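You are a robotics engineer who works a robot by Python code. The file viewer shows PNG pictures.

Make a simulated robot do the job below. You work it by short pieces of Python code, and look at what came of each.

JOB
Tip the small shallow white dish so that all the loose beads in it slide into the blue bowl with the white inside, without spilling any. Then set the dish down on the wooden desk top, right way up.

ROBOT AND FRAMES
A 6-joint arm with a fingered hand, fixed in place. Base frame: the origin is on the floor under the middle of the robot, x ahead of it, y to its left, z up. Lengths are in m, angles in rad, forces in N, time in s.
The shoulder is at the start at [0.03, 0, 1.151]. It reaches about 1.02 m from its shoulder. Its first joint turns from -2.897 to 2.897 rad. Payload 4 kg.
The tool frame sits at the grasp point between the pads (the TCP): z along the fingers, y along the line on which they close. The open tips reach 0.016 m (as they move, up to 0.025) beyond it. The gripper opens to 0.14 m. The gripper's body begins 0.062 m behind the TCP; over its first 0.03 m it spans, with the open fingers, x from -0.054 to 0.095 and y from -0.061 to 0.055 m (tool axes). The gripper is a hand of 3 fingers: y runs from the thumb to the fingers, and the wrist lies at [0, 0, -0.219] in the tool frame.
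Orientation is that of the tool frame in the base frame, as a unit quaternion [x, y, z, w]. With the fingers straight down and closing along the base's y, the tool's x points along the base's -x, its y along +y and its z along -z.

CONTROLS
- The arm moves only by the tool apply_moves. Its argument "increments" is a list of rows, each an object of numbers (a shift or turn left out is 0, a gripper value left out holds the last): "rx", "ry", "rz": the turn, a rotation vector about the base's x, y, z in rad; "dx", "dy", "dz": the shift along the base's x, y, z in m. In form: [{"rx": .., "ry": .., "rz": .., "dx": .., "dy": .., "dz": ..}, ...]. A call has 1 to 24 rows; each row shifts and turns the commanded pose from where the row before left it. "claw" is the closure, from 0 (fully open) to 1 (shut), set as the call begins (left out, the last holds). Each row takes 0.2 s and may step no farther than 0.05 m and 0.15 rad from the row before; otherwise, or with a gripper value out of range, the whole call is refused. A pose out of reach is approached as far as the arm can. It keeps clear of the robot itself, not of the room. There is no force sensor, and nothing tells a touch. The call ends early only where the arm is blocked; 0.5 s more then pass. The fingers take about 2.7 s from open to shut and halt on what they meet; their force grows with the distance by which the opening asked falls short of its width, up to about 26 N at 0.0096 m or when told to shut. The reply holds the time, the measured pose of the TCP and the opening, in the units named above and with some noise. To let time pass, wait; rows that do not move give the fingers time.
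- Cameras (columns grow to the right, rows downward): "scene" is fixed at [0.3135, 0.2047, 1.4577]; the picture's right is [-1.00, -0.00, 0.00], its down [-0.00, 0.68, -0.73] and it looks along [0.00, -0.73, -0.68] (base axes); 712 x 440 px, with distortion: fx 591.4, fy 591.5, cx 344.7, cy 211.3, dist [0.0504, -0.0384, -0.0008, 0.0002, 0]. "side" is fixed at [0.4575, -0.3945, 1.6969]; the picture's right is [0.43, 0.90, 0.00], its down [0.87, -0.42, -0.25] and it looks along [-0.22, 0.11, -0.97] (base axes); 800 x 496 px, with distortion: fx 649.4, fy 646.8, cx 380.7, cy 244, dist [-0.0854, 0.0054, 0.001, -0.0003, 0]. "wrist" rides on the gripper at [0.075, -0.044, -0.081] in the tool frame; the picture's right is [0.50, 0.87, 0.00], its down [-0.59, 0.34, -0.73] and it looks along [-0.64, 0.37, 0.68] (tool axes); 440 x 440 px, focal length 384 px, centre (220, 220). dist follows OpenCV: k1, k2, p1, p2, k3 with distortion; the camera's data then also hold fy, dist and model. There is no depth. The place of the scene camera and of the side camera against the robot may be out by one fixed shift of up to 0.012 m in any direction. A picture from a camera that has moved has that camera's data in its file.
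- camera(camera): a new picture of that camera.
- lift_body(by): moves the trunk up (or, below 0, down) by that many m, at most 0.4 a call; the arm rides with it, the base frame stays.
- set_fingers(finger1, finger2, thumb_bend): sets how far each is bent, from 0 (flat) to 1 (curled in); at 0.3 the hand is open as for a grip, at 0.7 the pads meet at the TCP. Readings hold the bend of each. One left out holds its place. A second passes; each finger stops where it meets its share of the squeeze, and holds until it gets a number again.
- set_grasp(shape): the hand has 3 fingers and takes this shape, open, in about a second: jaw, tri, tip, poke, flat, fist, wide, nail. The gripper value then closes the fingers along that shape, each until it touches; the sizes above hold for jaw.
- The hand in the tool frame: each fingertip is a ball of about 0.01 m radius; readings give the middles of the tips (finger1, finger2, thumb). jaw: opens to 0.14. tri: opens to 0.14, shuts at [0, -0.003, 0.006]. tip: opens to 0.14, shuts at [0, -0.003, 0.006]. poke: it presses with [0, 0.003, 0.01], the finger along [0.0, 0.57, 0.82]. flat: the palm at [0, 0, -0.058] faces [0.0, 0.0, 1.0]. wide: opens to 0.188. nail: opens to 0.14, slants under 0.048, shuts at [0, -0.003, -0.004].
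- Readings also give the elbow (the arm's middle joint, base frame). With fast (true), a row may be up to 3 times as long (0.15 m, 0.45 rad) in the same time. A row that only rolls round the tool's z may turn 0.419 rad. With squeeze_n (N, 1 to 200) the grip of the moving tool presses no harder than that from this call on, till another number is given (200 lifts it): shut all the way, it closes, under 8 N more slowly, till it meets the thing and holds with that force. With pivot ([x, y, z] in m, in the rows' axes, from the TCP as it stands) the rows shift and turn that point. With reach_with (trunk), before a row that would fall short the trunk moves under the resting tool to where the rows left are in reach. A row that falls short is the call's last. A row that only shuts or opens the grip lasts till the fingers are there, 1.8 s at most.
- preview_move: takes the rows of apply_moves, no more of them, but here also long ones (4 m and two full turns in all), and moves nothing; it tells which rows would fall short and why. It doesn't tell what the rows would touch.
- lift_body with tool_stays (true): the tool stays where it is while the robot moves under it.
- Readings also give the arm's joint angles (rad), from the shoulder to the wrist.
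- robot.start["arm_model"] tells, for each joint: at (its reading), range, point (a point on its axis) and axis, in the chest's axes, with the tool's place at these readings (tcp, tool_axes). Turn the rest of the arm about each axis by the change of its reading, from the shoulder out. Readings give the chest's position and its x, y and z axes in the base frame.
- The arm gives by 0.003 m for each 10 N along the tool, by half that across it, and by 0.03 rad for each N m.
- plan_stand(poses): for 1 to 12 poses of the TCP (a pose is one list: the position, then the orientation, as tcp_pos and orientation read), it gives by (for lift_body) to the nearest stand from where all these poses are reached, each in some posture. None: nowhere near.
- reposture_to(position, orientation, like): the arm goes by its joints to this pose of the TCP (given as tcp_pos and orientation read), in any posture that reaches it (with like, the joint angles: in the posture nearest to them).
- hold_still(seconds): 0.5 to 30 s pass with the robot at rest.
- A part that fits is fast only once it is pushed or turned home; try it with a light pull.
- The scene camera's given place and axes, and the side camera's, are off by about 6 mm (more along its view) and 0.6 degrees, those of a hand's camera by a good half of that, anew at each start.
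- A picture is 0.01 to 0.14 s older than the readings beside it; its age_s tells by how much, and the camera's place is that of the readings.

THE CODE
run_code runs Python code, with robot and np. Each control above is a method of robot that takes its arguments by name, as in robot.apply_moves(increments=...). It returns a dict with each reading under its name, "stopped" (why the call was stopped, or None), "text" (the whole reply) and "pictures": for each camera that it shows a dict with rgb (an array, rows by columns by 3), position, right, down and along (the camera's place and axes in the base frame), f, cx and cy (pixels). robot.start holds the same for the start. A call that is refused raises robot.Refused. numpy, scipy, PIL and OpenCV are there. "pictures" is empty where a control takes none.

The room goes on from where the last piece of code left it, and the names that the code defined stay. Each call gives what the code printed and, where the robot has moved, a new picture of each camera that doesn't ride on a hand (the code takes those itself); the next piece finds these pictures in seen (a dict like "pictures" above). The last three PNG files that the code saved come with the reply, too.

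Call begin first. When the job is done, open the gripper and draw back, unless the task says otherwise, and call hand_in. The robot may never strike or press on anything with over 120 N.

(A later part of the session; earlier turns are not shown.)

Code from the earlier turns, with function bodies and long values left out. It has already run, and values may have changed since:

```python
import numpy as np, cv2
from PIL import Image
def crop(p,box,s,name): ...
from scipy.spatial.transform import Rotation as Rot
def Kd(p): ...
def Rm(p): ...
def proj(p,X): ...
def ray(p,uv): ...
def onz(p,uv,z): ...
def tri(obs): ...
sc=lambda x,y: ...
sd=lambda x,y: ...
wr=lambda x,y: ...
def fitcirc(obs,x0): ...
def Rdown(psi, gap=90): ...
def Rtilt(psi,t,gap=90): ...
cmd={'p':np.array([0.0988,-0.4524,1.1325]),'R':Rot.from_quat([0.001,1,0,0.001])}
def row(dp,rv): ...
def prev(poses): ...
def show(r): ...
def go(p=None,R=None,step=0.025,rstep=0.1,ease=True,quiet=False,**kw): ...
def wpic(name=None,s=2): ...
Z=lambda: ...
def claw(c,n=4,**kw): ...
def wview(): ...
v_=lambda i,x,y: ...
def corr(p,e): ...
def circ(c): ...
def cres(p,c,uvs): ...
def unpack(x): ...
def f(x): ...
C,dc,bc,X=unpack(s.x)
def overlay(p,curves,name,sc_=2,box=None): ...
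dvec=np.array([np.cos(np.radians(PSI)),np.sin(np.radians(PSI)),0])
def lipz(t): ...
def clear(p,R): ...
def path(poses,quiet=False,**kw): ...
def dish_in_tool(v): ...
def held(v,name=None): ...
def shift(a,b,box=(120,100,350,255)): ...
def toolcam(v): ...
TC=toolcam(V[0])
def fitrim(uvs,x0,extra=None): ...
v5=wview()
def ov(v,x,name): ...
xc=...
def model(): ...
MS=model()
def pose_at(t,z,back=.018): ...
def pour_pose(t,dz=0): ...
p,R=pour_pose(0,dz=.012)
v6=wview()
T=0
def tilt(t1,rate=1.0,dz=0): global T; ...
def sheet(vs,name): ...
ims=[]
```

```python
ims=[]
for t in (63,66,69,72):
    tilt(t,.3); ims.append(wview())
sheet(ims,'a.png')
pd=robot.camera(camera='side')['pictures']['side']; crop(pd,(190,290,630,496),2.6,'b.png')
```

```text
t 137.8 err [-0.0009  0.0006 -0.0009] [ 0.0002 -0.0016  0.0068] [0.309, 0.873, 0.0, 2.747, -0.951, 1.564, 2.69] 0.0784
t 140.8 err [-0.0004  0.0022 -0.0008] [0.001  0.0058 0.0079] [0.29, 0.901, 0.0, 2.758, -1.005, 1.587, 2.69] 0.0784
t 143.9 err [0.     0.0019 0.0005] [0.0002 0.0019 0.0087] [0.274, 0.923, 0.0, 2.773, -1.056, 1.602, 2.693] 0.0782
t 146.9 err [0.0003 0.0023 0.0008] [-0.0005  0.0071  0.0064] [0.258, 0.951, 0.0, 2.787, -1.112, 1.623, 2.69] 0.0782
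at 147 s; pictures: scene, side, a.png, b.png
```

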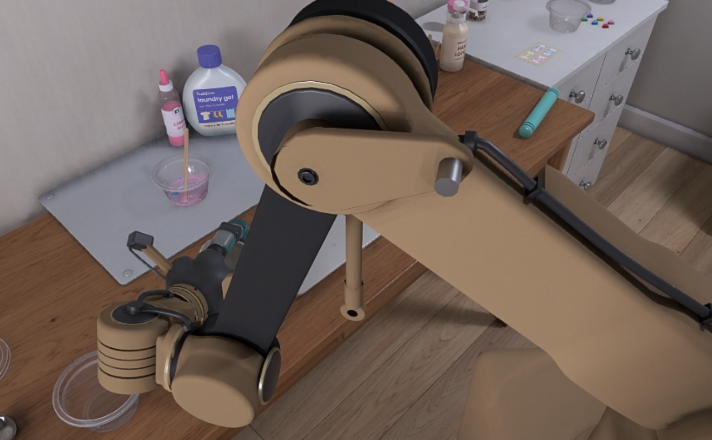

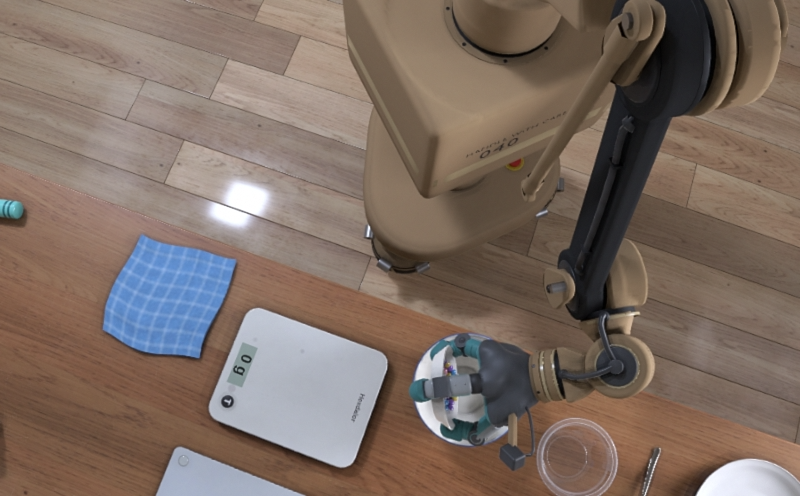

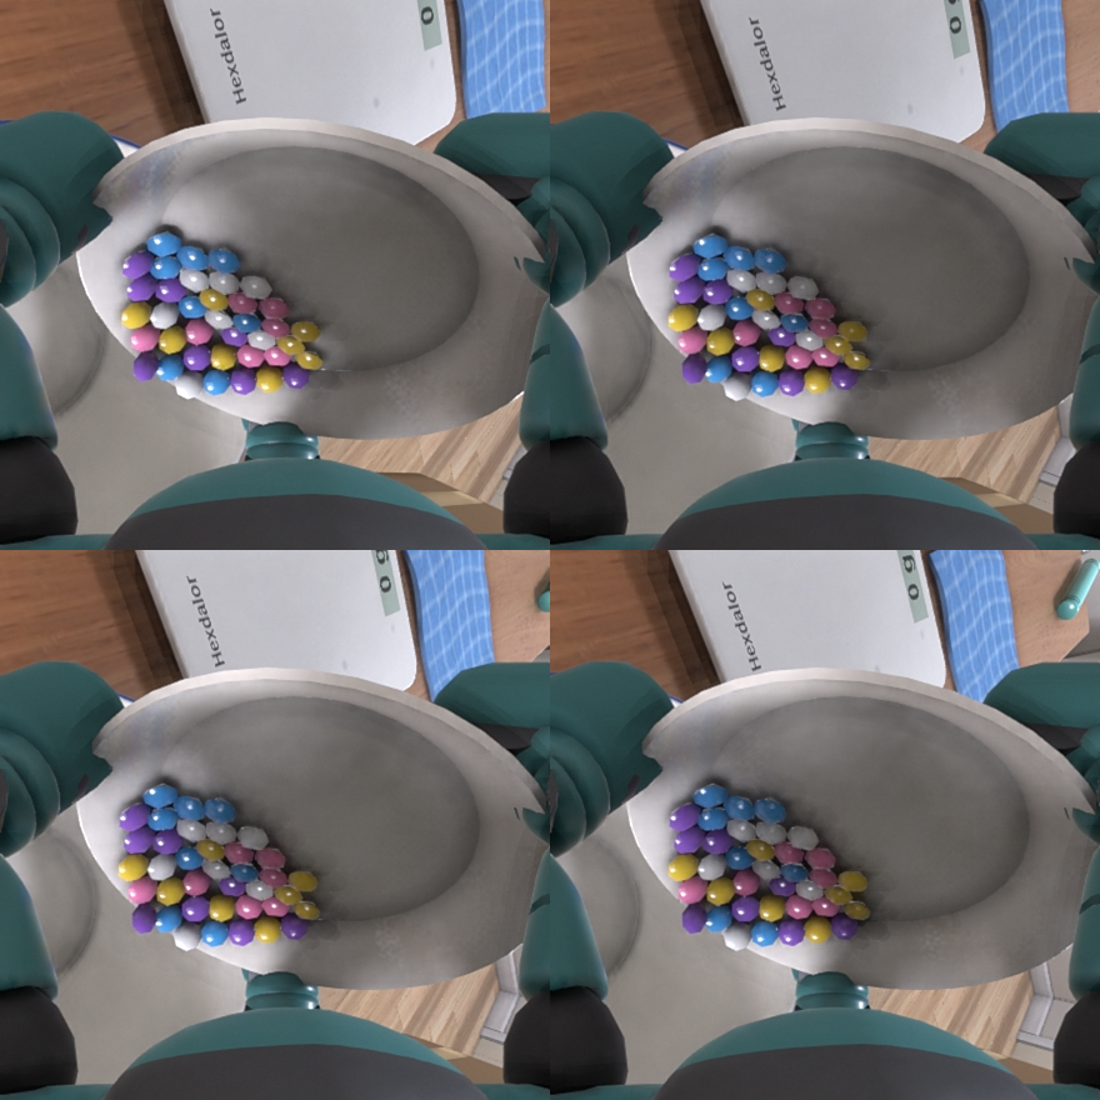

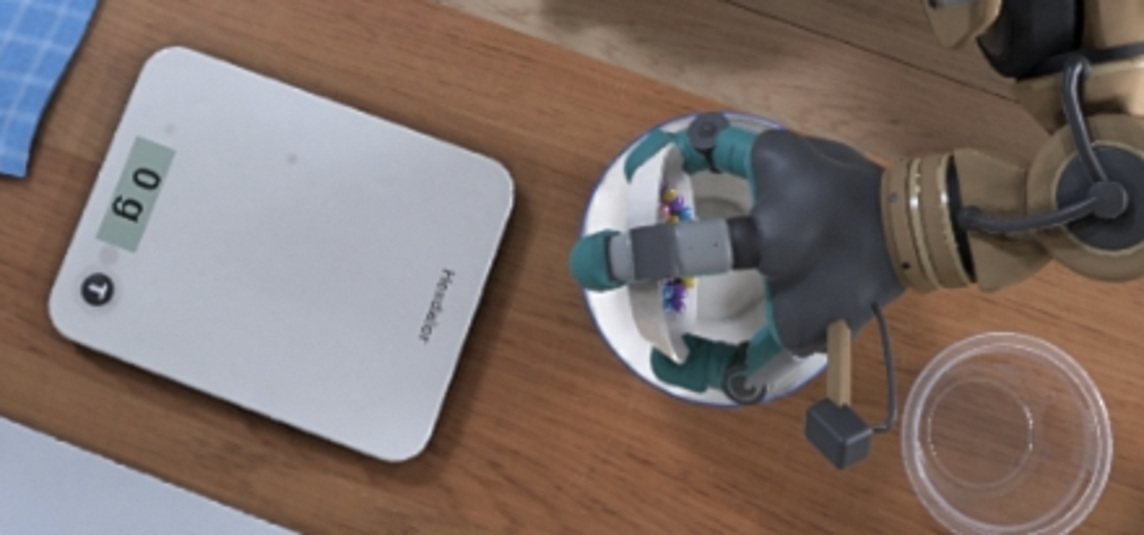

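```python
ims=[]
for t in (74.5,77,79.5,82):
    tilt(t,.25); ims.append(wview())
sheet(ims,'a.png')
pd=robot.camera(camera='side')['pictures']['side']; crop(pd,(190,290,630,496),2.6,'b.png')
```

```text
t 149.9 err [0.0002 0.0042 0.0019] [0.0033 0.0088 0.0083] [0.246, 0.97, 0.0, 2.794, -1.15, 1.637, 2.686] 0.0781
t 152.9 err [-0.      0.0032  0.002 ] [-0.0005  0.0099  0.0059] [0.237, 0.995, 0.0, 2.808, -1.199, 1.649, 2.683] 0.0781
t 156.0 err [-0.0013  0.0043  0.0014] [0.0015 0.0077 0.0091] [0.225, 1.018, 0.0, 2.82, -1.237, 1.662, 2.677] 0.0781
t 159.0 err [0.0025 0.0036 0.001 ] [-0.0035  0.0082  0.0058] [0.215, 1.044, 0.0, 2.829, -1.286, 1.674, 2.672] 0.078
at 159 s; pictures: scene, side, a.png, b.png
```

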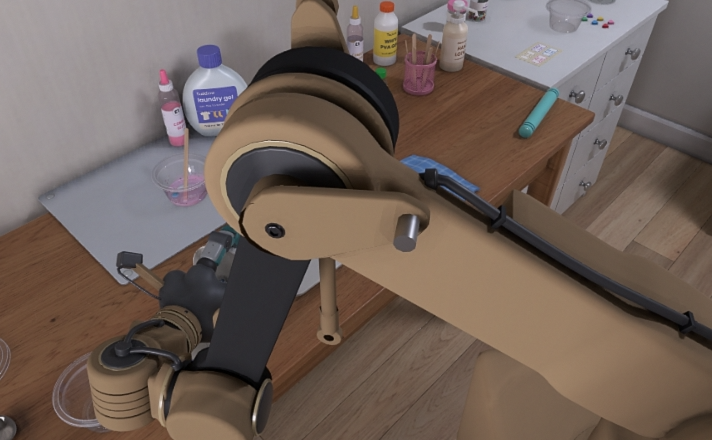

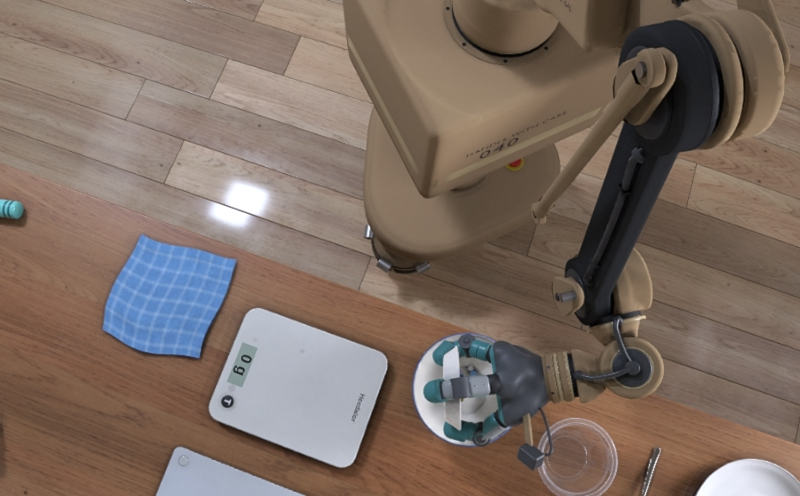

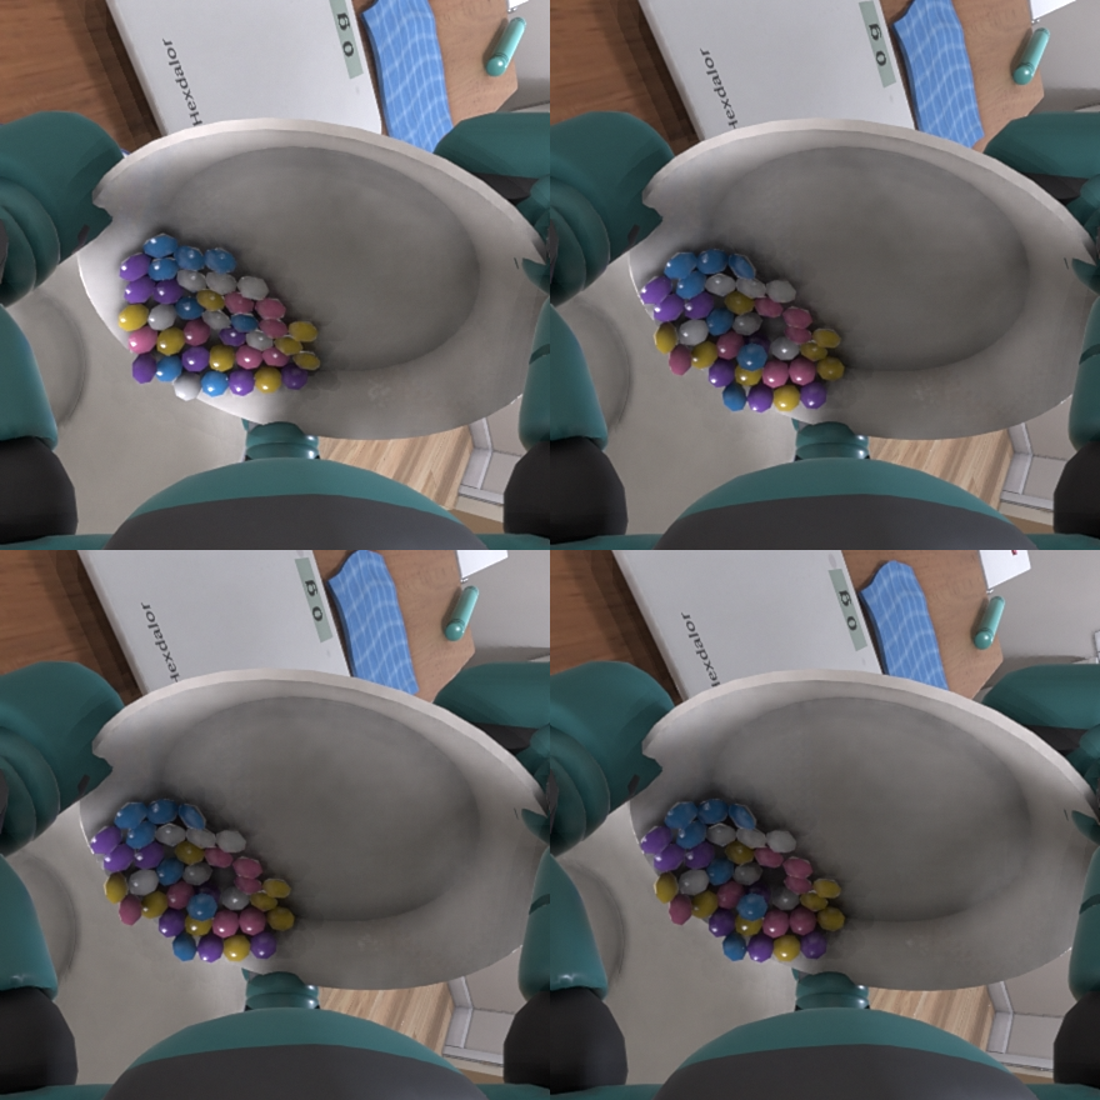

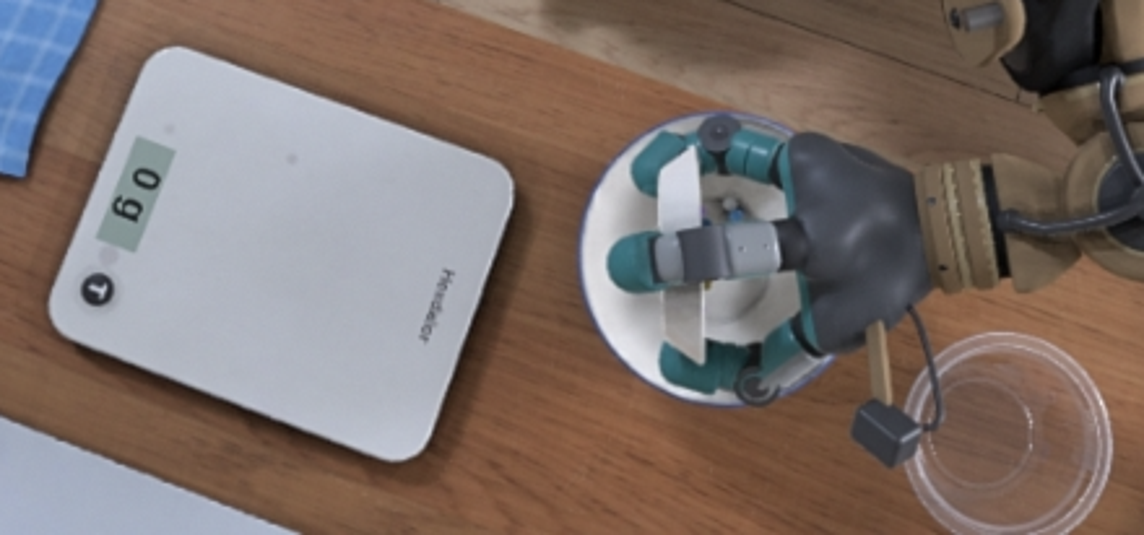

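```python
ims=[]
for t in (84,86,88,90):
    tilt(t,.25); ims.append(wview())
sheet(ims,'a.png')
pd=robot.camera(camera='side')['pictures']['side']; crop(pd,(190,290,630,496),2.6,'b.png')
v=ims[-1]; print(clear(v['tcp'],Rot.from_quat(v['q'])))
```

```text
t 161.6 err [0.     0.0054 0.0019] [0.0025 0.0031 0.0069] [0.208, 1.056, 0.0, 2.836, -1.312, 1.682, 2.67] 0.078
t 164.2 err [0.0023 0.0043 0.001 ] [-0.0004  0.0066 -0.0043] [0.202, 1.08, 0.0, 2.838, -1.353, 1.698, 2.662] 0.0778
t 167.1 err [-0.0004  0.0039  0.0006] [0.0026 0.0136 0.0034] [0.195, 1.1, 0.0, 2.85, -1.388, 1.703, 2.651] 0.0779
t 169.7 err [ 0.0007  0.0045 -0.0004] [-0.0031  0.0073  0.004 ] [0.19, 1.121, 0.0, 2.859, -1.424, 1.709, 2.649] 0.0779
(np.float64(0.0111), array([-0.051, -0.027, -0.087,  0.   ]))
at 170 s; pictures: scene, side, a.png, b.png
```

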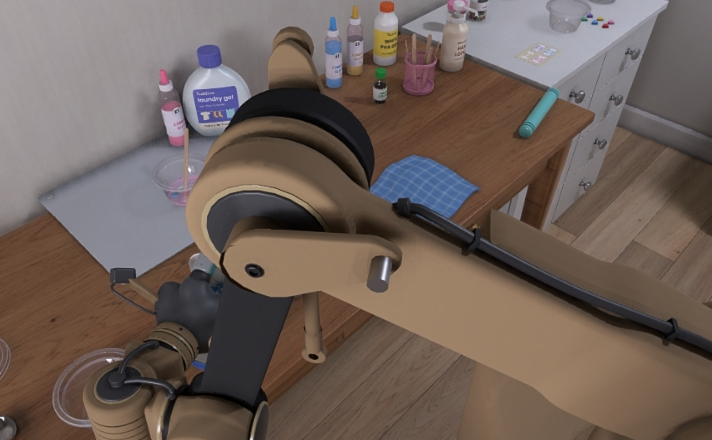

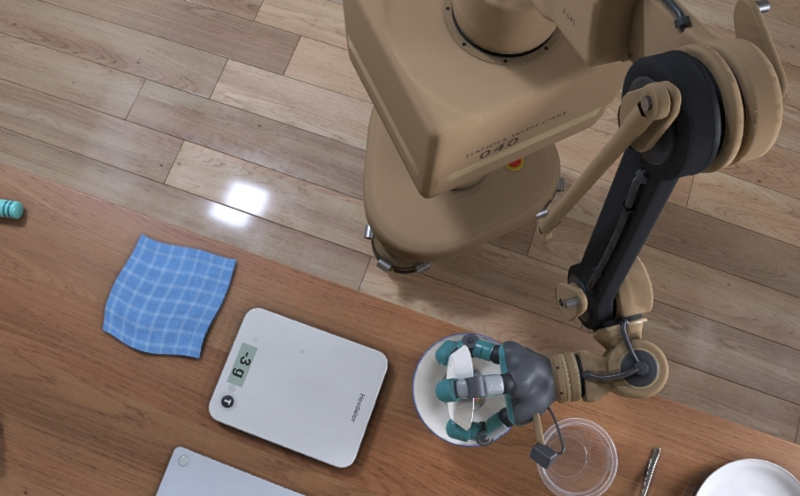

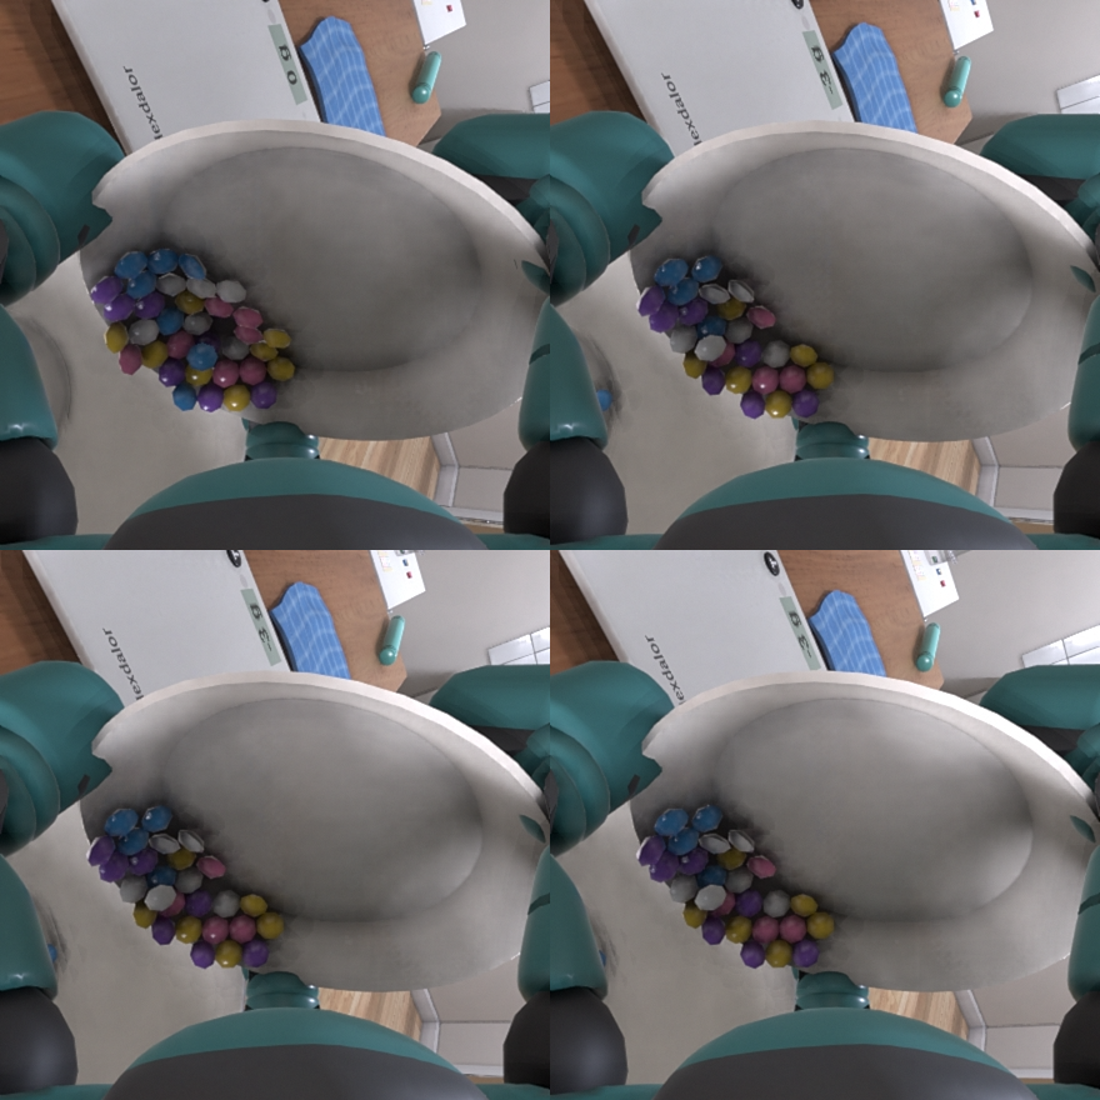

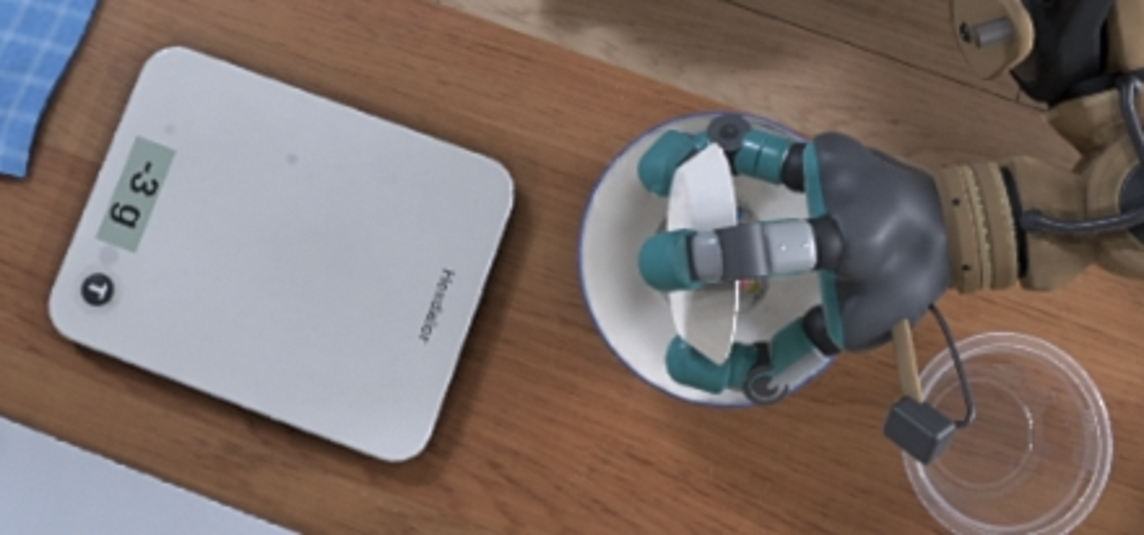

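```python
def pour_pose(t,dz=0): return pose_at(t,np.interp(t,[0,10,20,30,40,50,60,70,80,90,100,110],[.848,.843,.839,.835,.831,.828,.825,.822,.820,.821,.834,.851])+dz,back=np.interp(t,[90,96],[.018,.022]))
ims=[]
for t in (92,94,96,98):
    tilt(t,.25); ims.append(wview())
sheet(ims,'a.png')
pd=robot.camera(camera='side')['pictures']['side']; crop(pd,(190,290,630,496),2.6,'b.png')
v=ims[-1]; print(clear(v['tcp'],Rot.from_quat(v['q'])))
```

```text
t 172.3 err [0.0004 0.0041 0.0019] [-0.007   0.0104  0.0023] [0.19, 1.133, 0.0, 2.864, -1.464, 1.71, 2.637] 0.0779
t 174.9 err [0.0026 0.0052 0.0027] [-0.003   0.0139  0.0013] [0.187, 1.14, 0.0, 2.864, -1.496, 1.716, 2.625] 0.0777
t 177.5 err [0.0002 0.0032 0.002 ] [-0.0057  0.0089  0.0003] [0.188, 1.152, 0.0, 2.875, -1.532, 1.714, 2.621] 0.0774
t 180.5 err [0.0006 0.0033 0.0035] [0.0001 0.0132 0.0016] [0.183, 1.162, 0.0, 2.875, -1.564, 1.719, 2.609] 0.0773
(np.float64(0.0134), array([-0.048, -0.032, -0.094,  0.   ]))
at 181 s; pictures: scene, side, a.png, b.png
```

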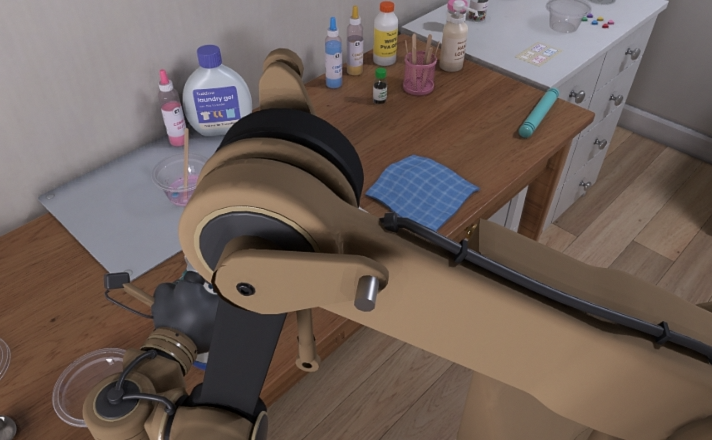

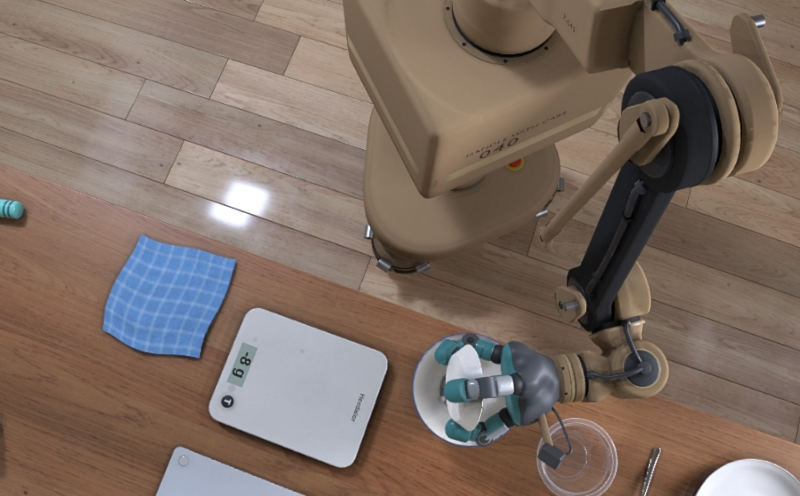

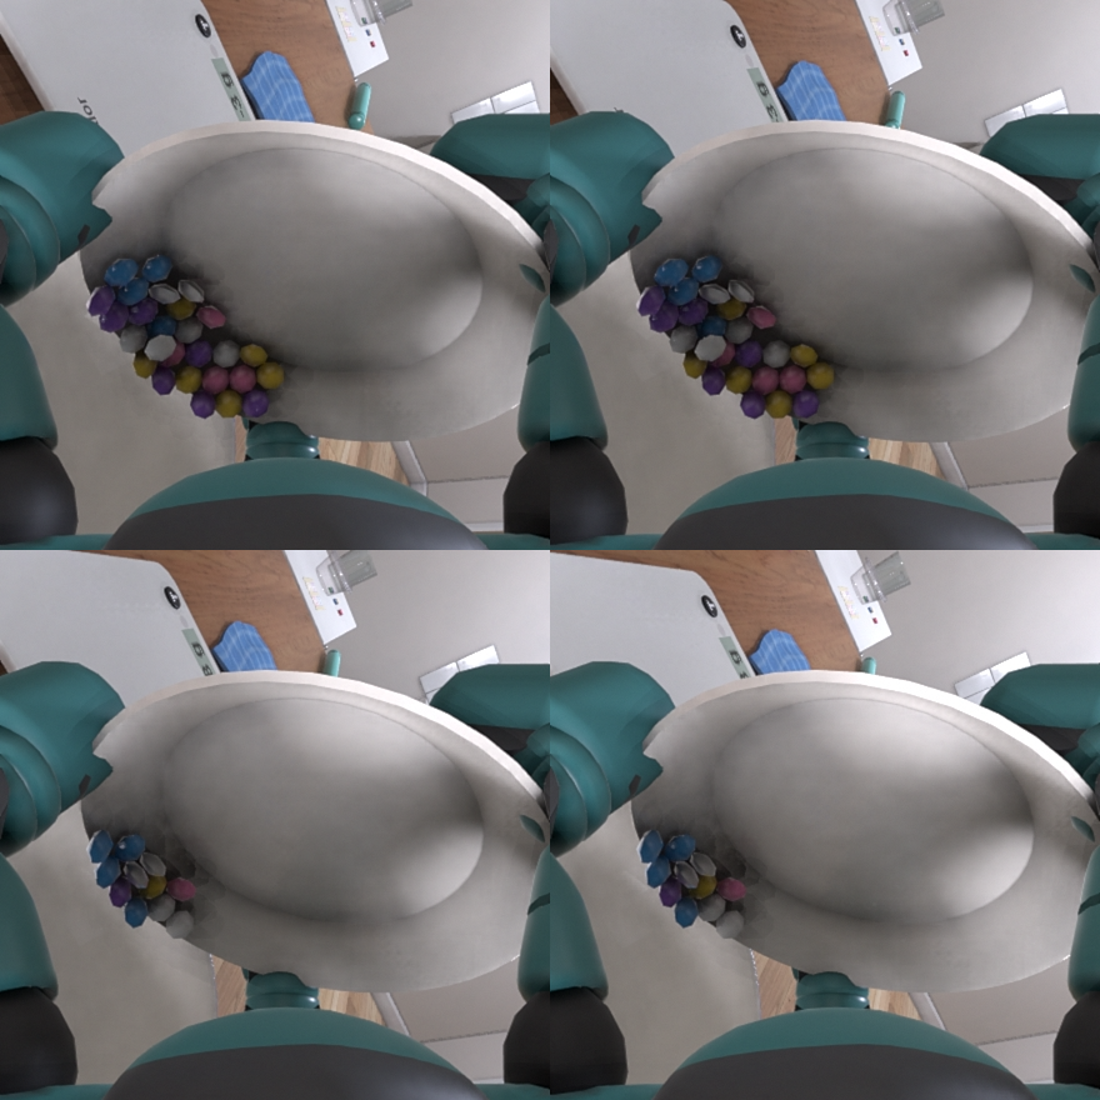

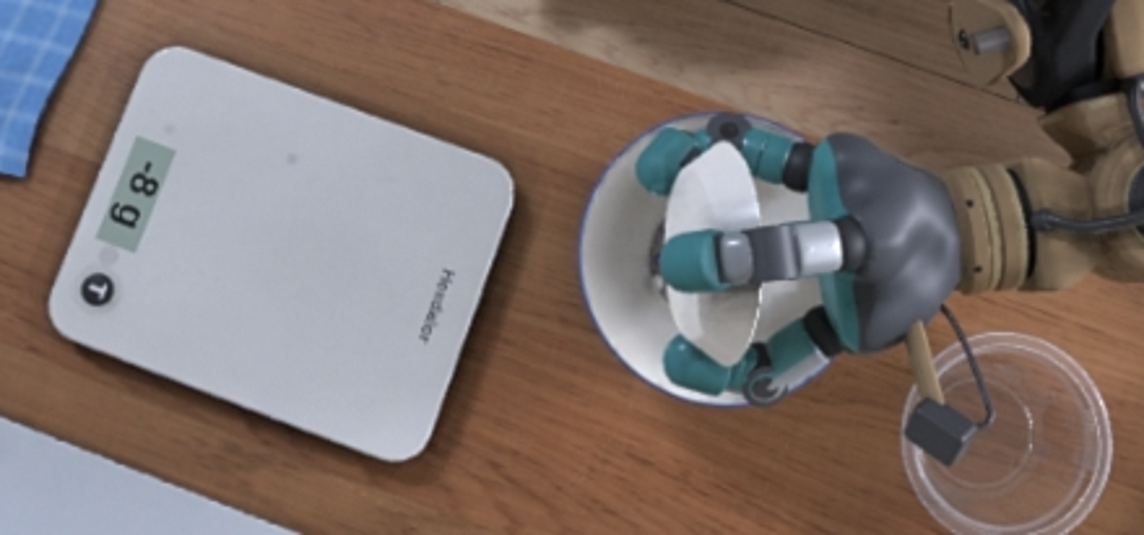

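```python
pv=prev([pour_pose(t) for t in (100,102,104,106,108,110)]); print(pv['text'])
for t in (102,106,110):
    p,R=pour_pose(t); print(t,clear(p,R),(p+R.apply([0,0,-.219])).round(3))
ims=[]
if 'every row is in reach' in pv['text']:
    for t in (100,102,104,106):
        tilt(t,.25,dz=-.002); ims.append(wview())
    sheet(ims,'a.png')
    pd=robot.camera(camera='side')['pictures']['side']; crop(pd,(190,290,630,496),2.6,'b.png')
    v=ims[-1]; print(clear(v['tcp'],Rot.from_quat(v['q'])))
```

```text
every row is in reach
fingertips at the last pose, as now bent (base frame): [[0.48, -0.289, 0.947], [0.432, -0.288, 0.88], [0.513, -0.316, 0.877]]
102 (np.float64(0.0095), array([-0.051, -0.027, -0.102,  0.   ])) [ 0.545 -0.096  0.872]
106 (np.float64(0.0098), array([-0.048, -0.032, -0.102,  0.   ])) [ 0.546 -0.094  0.864]
110 (np.float64(0.0093), array([-0.051, -0.027, -0.109,  0.   ])) [ 0.546 -0.094  0.856]
t 183.1 err [0.0001 0.0031 0.0013] [-0.0044  0.0169  0.0036] [0.18, 1.185, 0.0, 2.885, -1.604, 1.723, 2.597] 0.0773
t 185.7 err [0.0005 0.0041 0.0025] [-0.0037  0.0117 -0.0004] [0.176, 1.196, 0.0, 2.887, -1.635, 1.724, 2.594] 0.0772
t 188.3 err [0.0016 0.0025 0.0016] [-0.0084  0.0113 -0.0001] [0.176, 1.21, 0.0, 2.892, -1.676, 1.724, 2.581] 0.0772
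t 191.1 err [0.0006 0.0051 0.0012] [-0.0051  0.0207  0.0033] [0.173, 1.223, 0.0, 2.897, -1.712, 1.724, 2.567] 0.0771
(np.float64(0.0079), array([-0.048, -0.032, -0.102,  0.   ]))
at 192 s; pictures: scene, side, a.png, b.png
```

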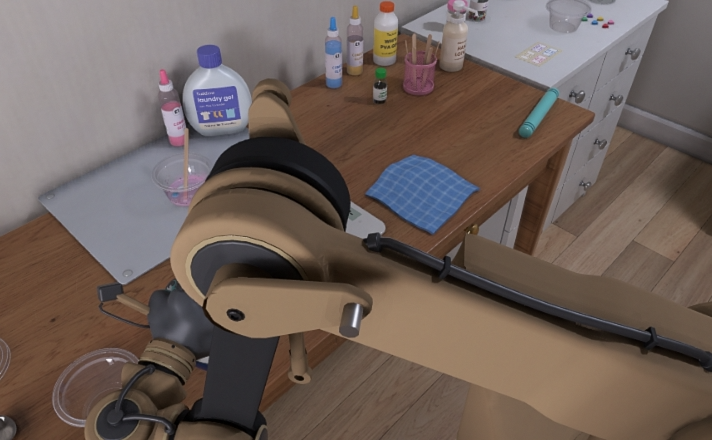

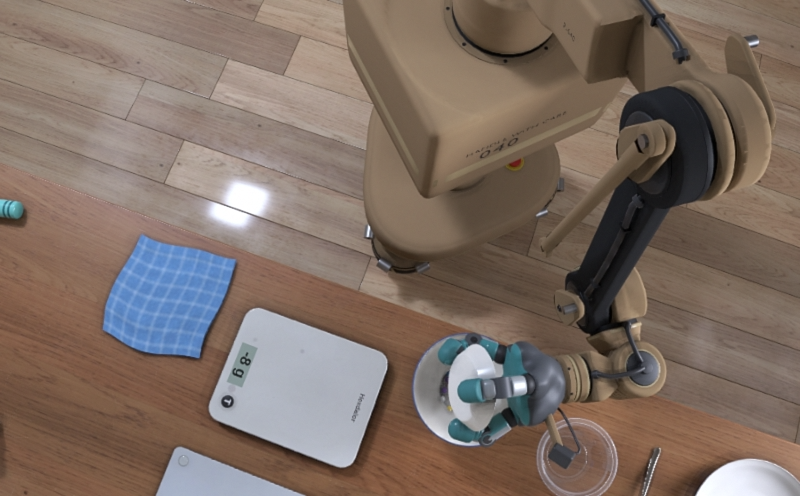

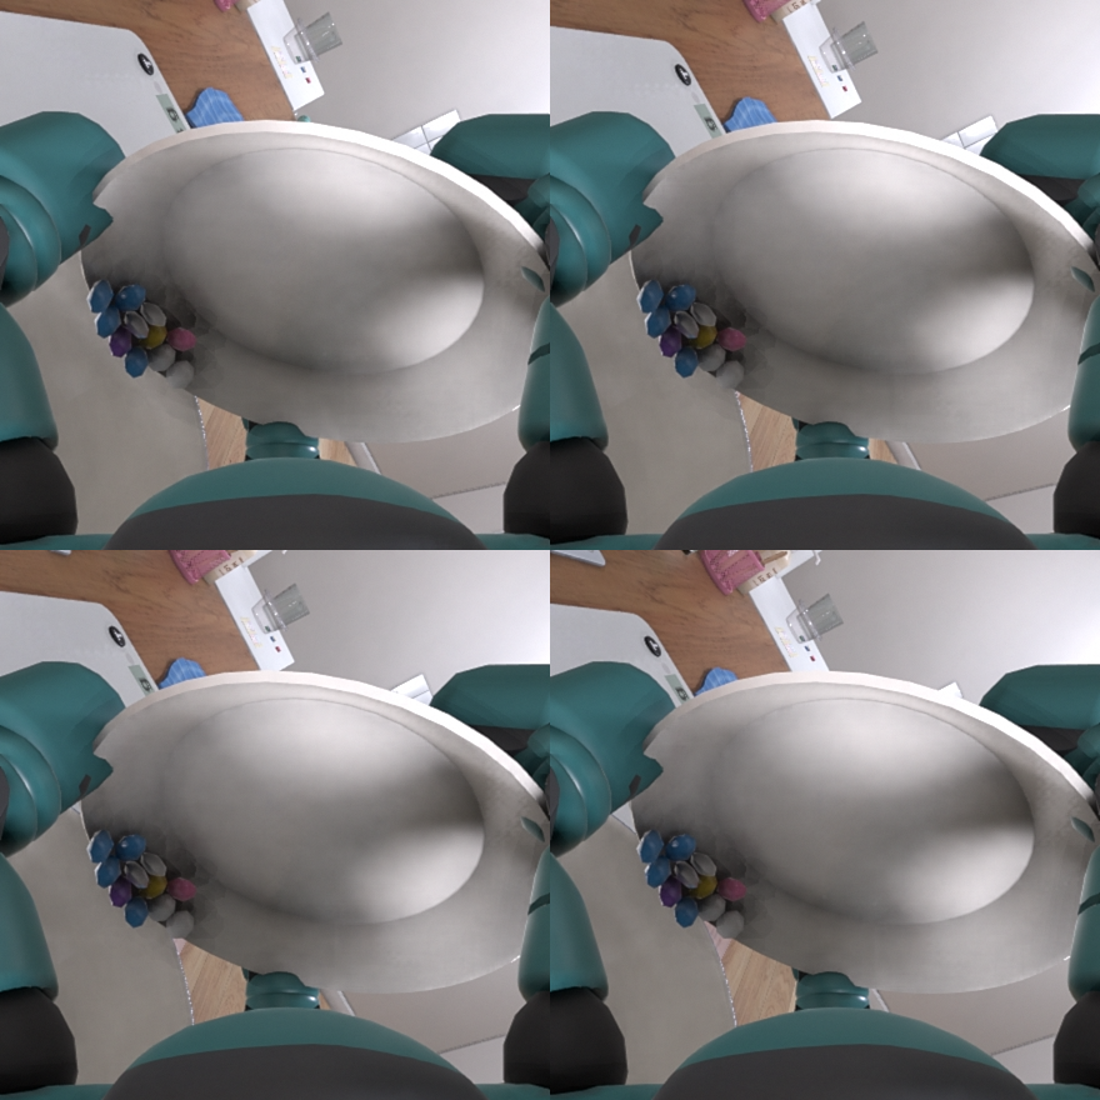

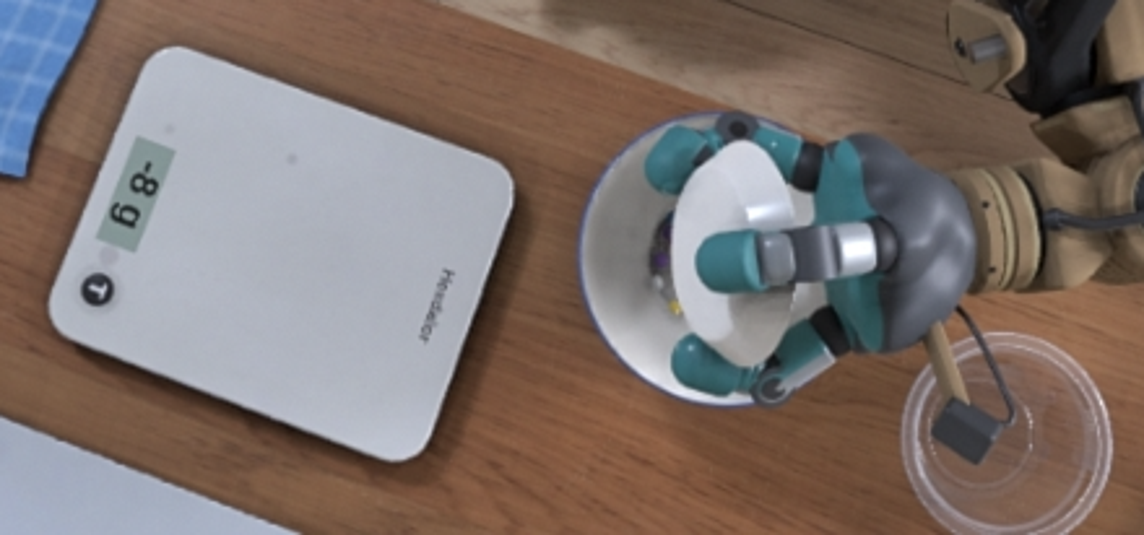

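```python
def nbead(v):
    h=cv2.cvtColor(v['rgb'][215:330,70:200],cv2.COLOR_RGB2HSV); m=(h[...,1]>110)&(h[...,2]>50)&(h[...,0]>98)&(h[...,0]<170); return int(m.sum())
print(nbead(ims[-1]))
ims=[]
tilt(109,.5,dz=-.001); ims.append(wview()); print(nbead(ims[-1]))
if nbead(ims[-1])>40:
    p,R=cmd['p'].copy(),cmd['R']
    o=-dvec*.006+np.array([0,0,.003])
    path([(p+o,R),(p,R)]*3); ims.append(wview()); print(nbead(ims[-1]))
sheet(ims,'a.png')
pd=robot.camera(camera='side')['pictures']['side']; crop(pd,(190,290,630,496),2.6,'b.png')
v=ims[-1]; print(clear(v['tcp'],Rot.from_quat(v['q'])))
```

```text
1207
t 193.3 err [0.0023 0.0033 0.0007] [-0.0069  0.0155  0.0008] [0.173, 1.239, 0.0, 2.902, -1.763, 1.723, 2.557] 0.0774
1254
t 195.5 err [0.0013 0.0034 0.0008] [-0.0055  0.016   0.0016] [0.173, 1.237, 0.0, 2.901, -1.763, 1.723, 2.557] 0.0774
1257
(np.float64(0.0087), array([-0.048, -0.032, -0.102,  0.   ]))
at 196 s; pictures: scene, side, a.png, b.png
```

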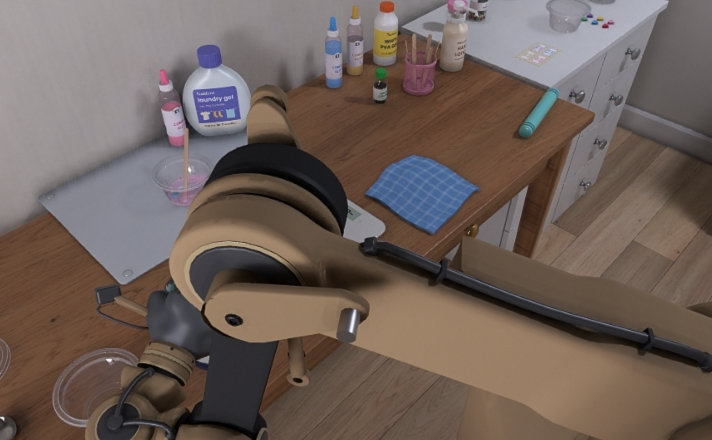

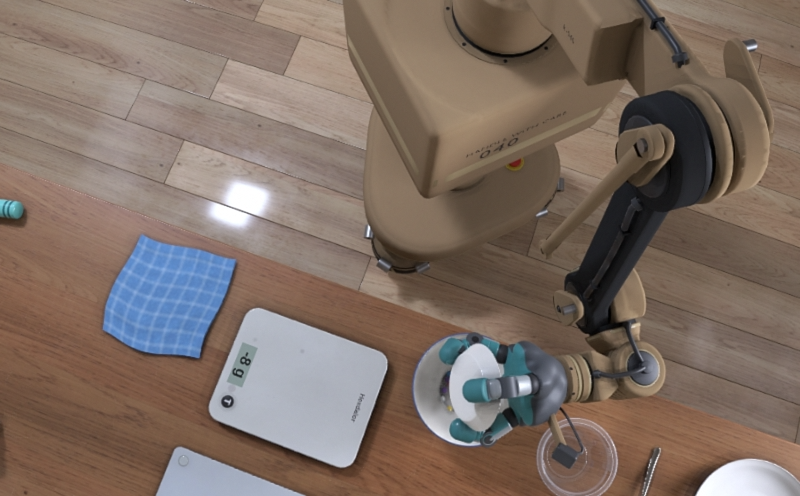

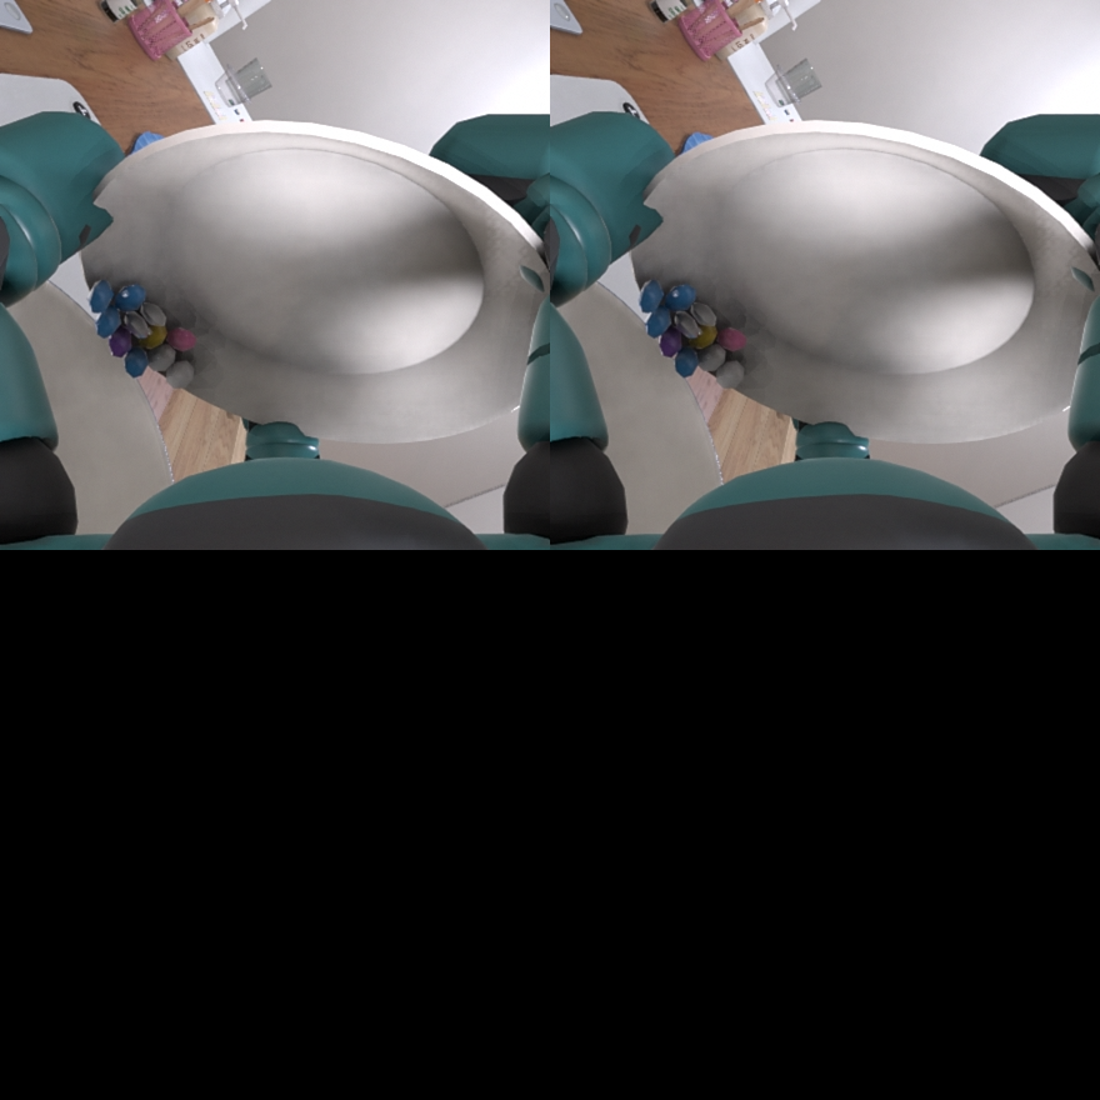

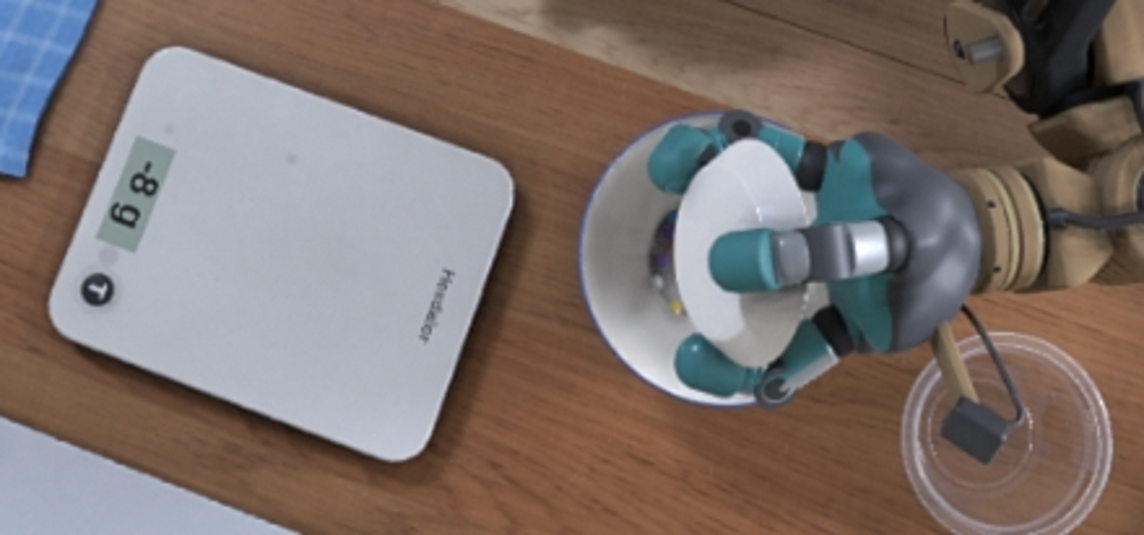

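```python
v=ims[-1]
xd,e=fitrim([wr(*(np.array(a)*1.6)) for a in [(270,120),(180,131),(120,163),(82,260),(200,396),(240,417),(380,443),(470,428),(520,405),(520,222),(420,150)]],xc); print(xd.round(4),np.degrees(xd[3:]),e)
Rd=Rot.from_rotvec(xd[3:]); n=Rd.apply([0,0,1])
for a in [(100,295),(106,324),(120,345),(136,362),(178,373)]:
    vv=ray(TC,wr(*(np.array(a)*1.6)))[0]; X=TC['position']+vv*((xd[:3]+n*.003-TC['position'])@n)/(vv@n); d=X-xd[:3]; print(a,np.degrees(np.arctan2(d[1],d[0]))%360,np.linalg.norm(d).round(4))
Rn=Rot.from_quat(v['q']); print('dish tilt',np.degrees(np.arccos(-Rn.apply(n)[2])),'down dir in tool',np.degrees(np.arctan2(*Rn.inv().apply([0,0,-1])[[1,0]]))%360)
MS0=MS.copy(); body=(np.abs(np.hypot(MS[:,0],MS[:,1])-.058)<1e-6)&(MS[:,3]==0); MS[body,:2]*=.063/.058
for ro in (-25,-18,0,18,25):
    p,R=pour_pose(109,dz=.004); R2=R*Rot.from_euler('z',ro,degrees=True); print(ro,clear(p,R2),np.degrees(np.arccos(-R2.apply(n)[2])).round(1),prev([(p,R2)])['text'][:60])
```

```text
[ 0.001   0.0052 -0.0153 -0.2137  0.1223  0.0047] [-12.24639851   7.01009632   0.27013626] 1.4020120080811427
(100, 295) 233.48831212910162 0.0529
(106, 324) 220.3184406698155 0.0576
(120, 345) 210.82190024955705 0.0598
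(136, 362) 202.75982765699447 0.0612
(178, 373) 192.9925408630154 0.0517
dish tilt 113.17235974641606 down dir in tool 211.86113209115675
-25 (np.float64(0.0083), array([-0.033, -0.053, -0.109,  0.   ])) 114.4 every row is in reach
fingertips at the last pose, as now be
-18 (np.float64(0.0083), array([-0.044, -0.045, -0.109,  0.   ])) 114.1 every row is in reach
fingertips at the last pose, as now be
0 (np.float64(0.0083), array([-0.056, -0.029, -0.109,  0.   ])) 112.5 every row is in reach
fingertips at the last pose, as now be
18 (np.float64(0.0083), array([-0.061, -0.017, -0.109,  0.   ])) 109.6 every row is in reach
fingertips at the last pose, as now be
25 (np.float64(0.0083), array([-0.063, -0.003, -0.109,  0.   ])) 108.3 every row is in reach
fingertips at the last pose, as now be
at 196 s; pictures: scene, side
```

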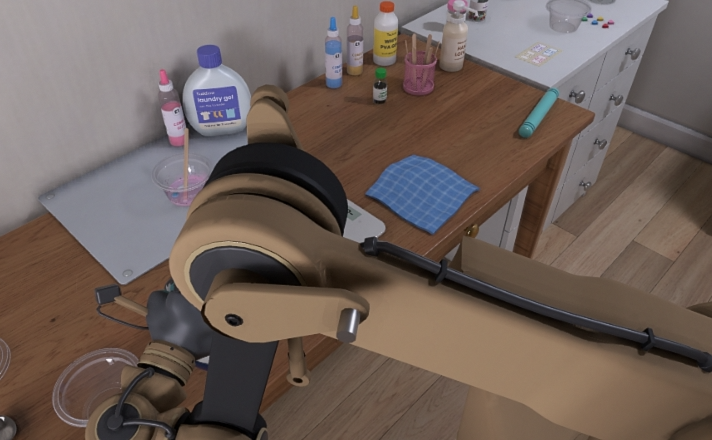

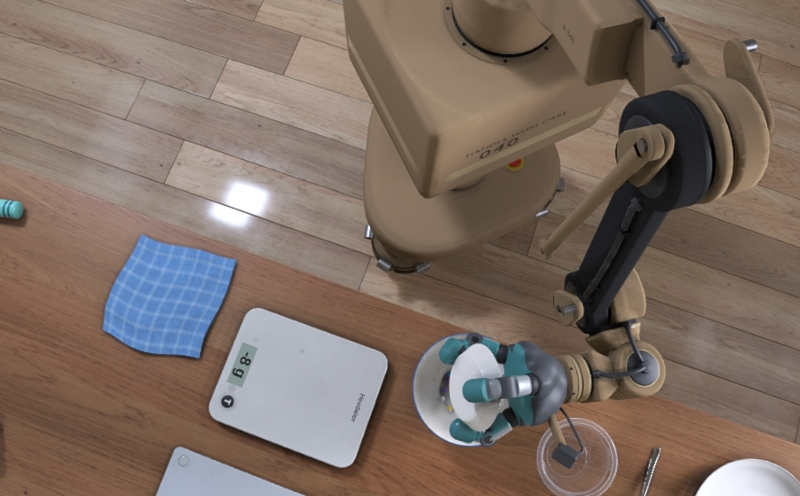

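```python
p,R=pour_pose(109,dz=.003); go(p,R,quiet=True)
ims=[]
for ro in (-10,-20,0,20):
    go(p,R*Rot.from_euler('z',ro,degrees=True),rstep=.06,quiet=True); ims.append(wview()); print(ro,nbead(ims[-1]))
    if nbead(ims[-1])<30: break
go(p,R,rstep=.06)
sheet(ims,'a.png')
pd=robot.camera(camera='side')['pictures']['side']; crop(pd,(190,290,630,496),2.6,'b.png')
```

```text
-10 1233
-20 0
{'stopped': None, 'time': 203.1, 'tcp_pos': [0.4787, -0.2929, 0.9006], 'orientation': [0.497, -0.396, 0.261, 0.726], 'width': 0.0772, 'bend': [0.5, 0.48, 0.47], 'fingertips': [[0.0397, 0.0235, 0.0048], [-0.0429, 0.0253, 0.0049], [-0.0001, -0.0492, 0.0049]], 'joint angles': [0.171, 1.23, 0.0, 2.897, -1.766, 1.723, 2.555]}
 err [0.0028 0.0045 0.0005] [-0.0092  0.014   0.0014]
at 203 s; pictures: scene, side, a.png, b.png
```

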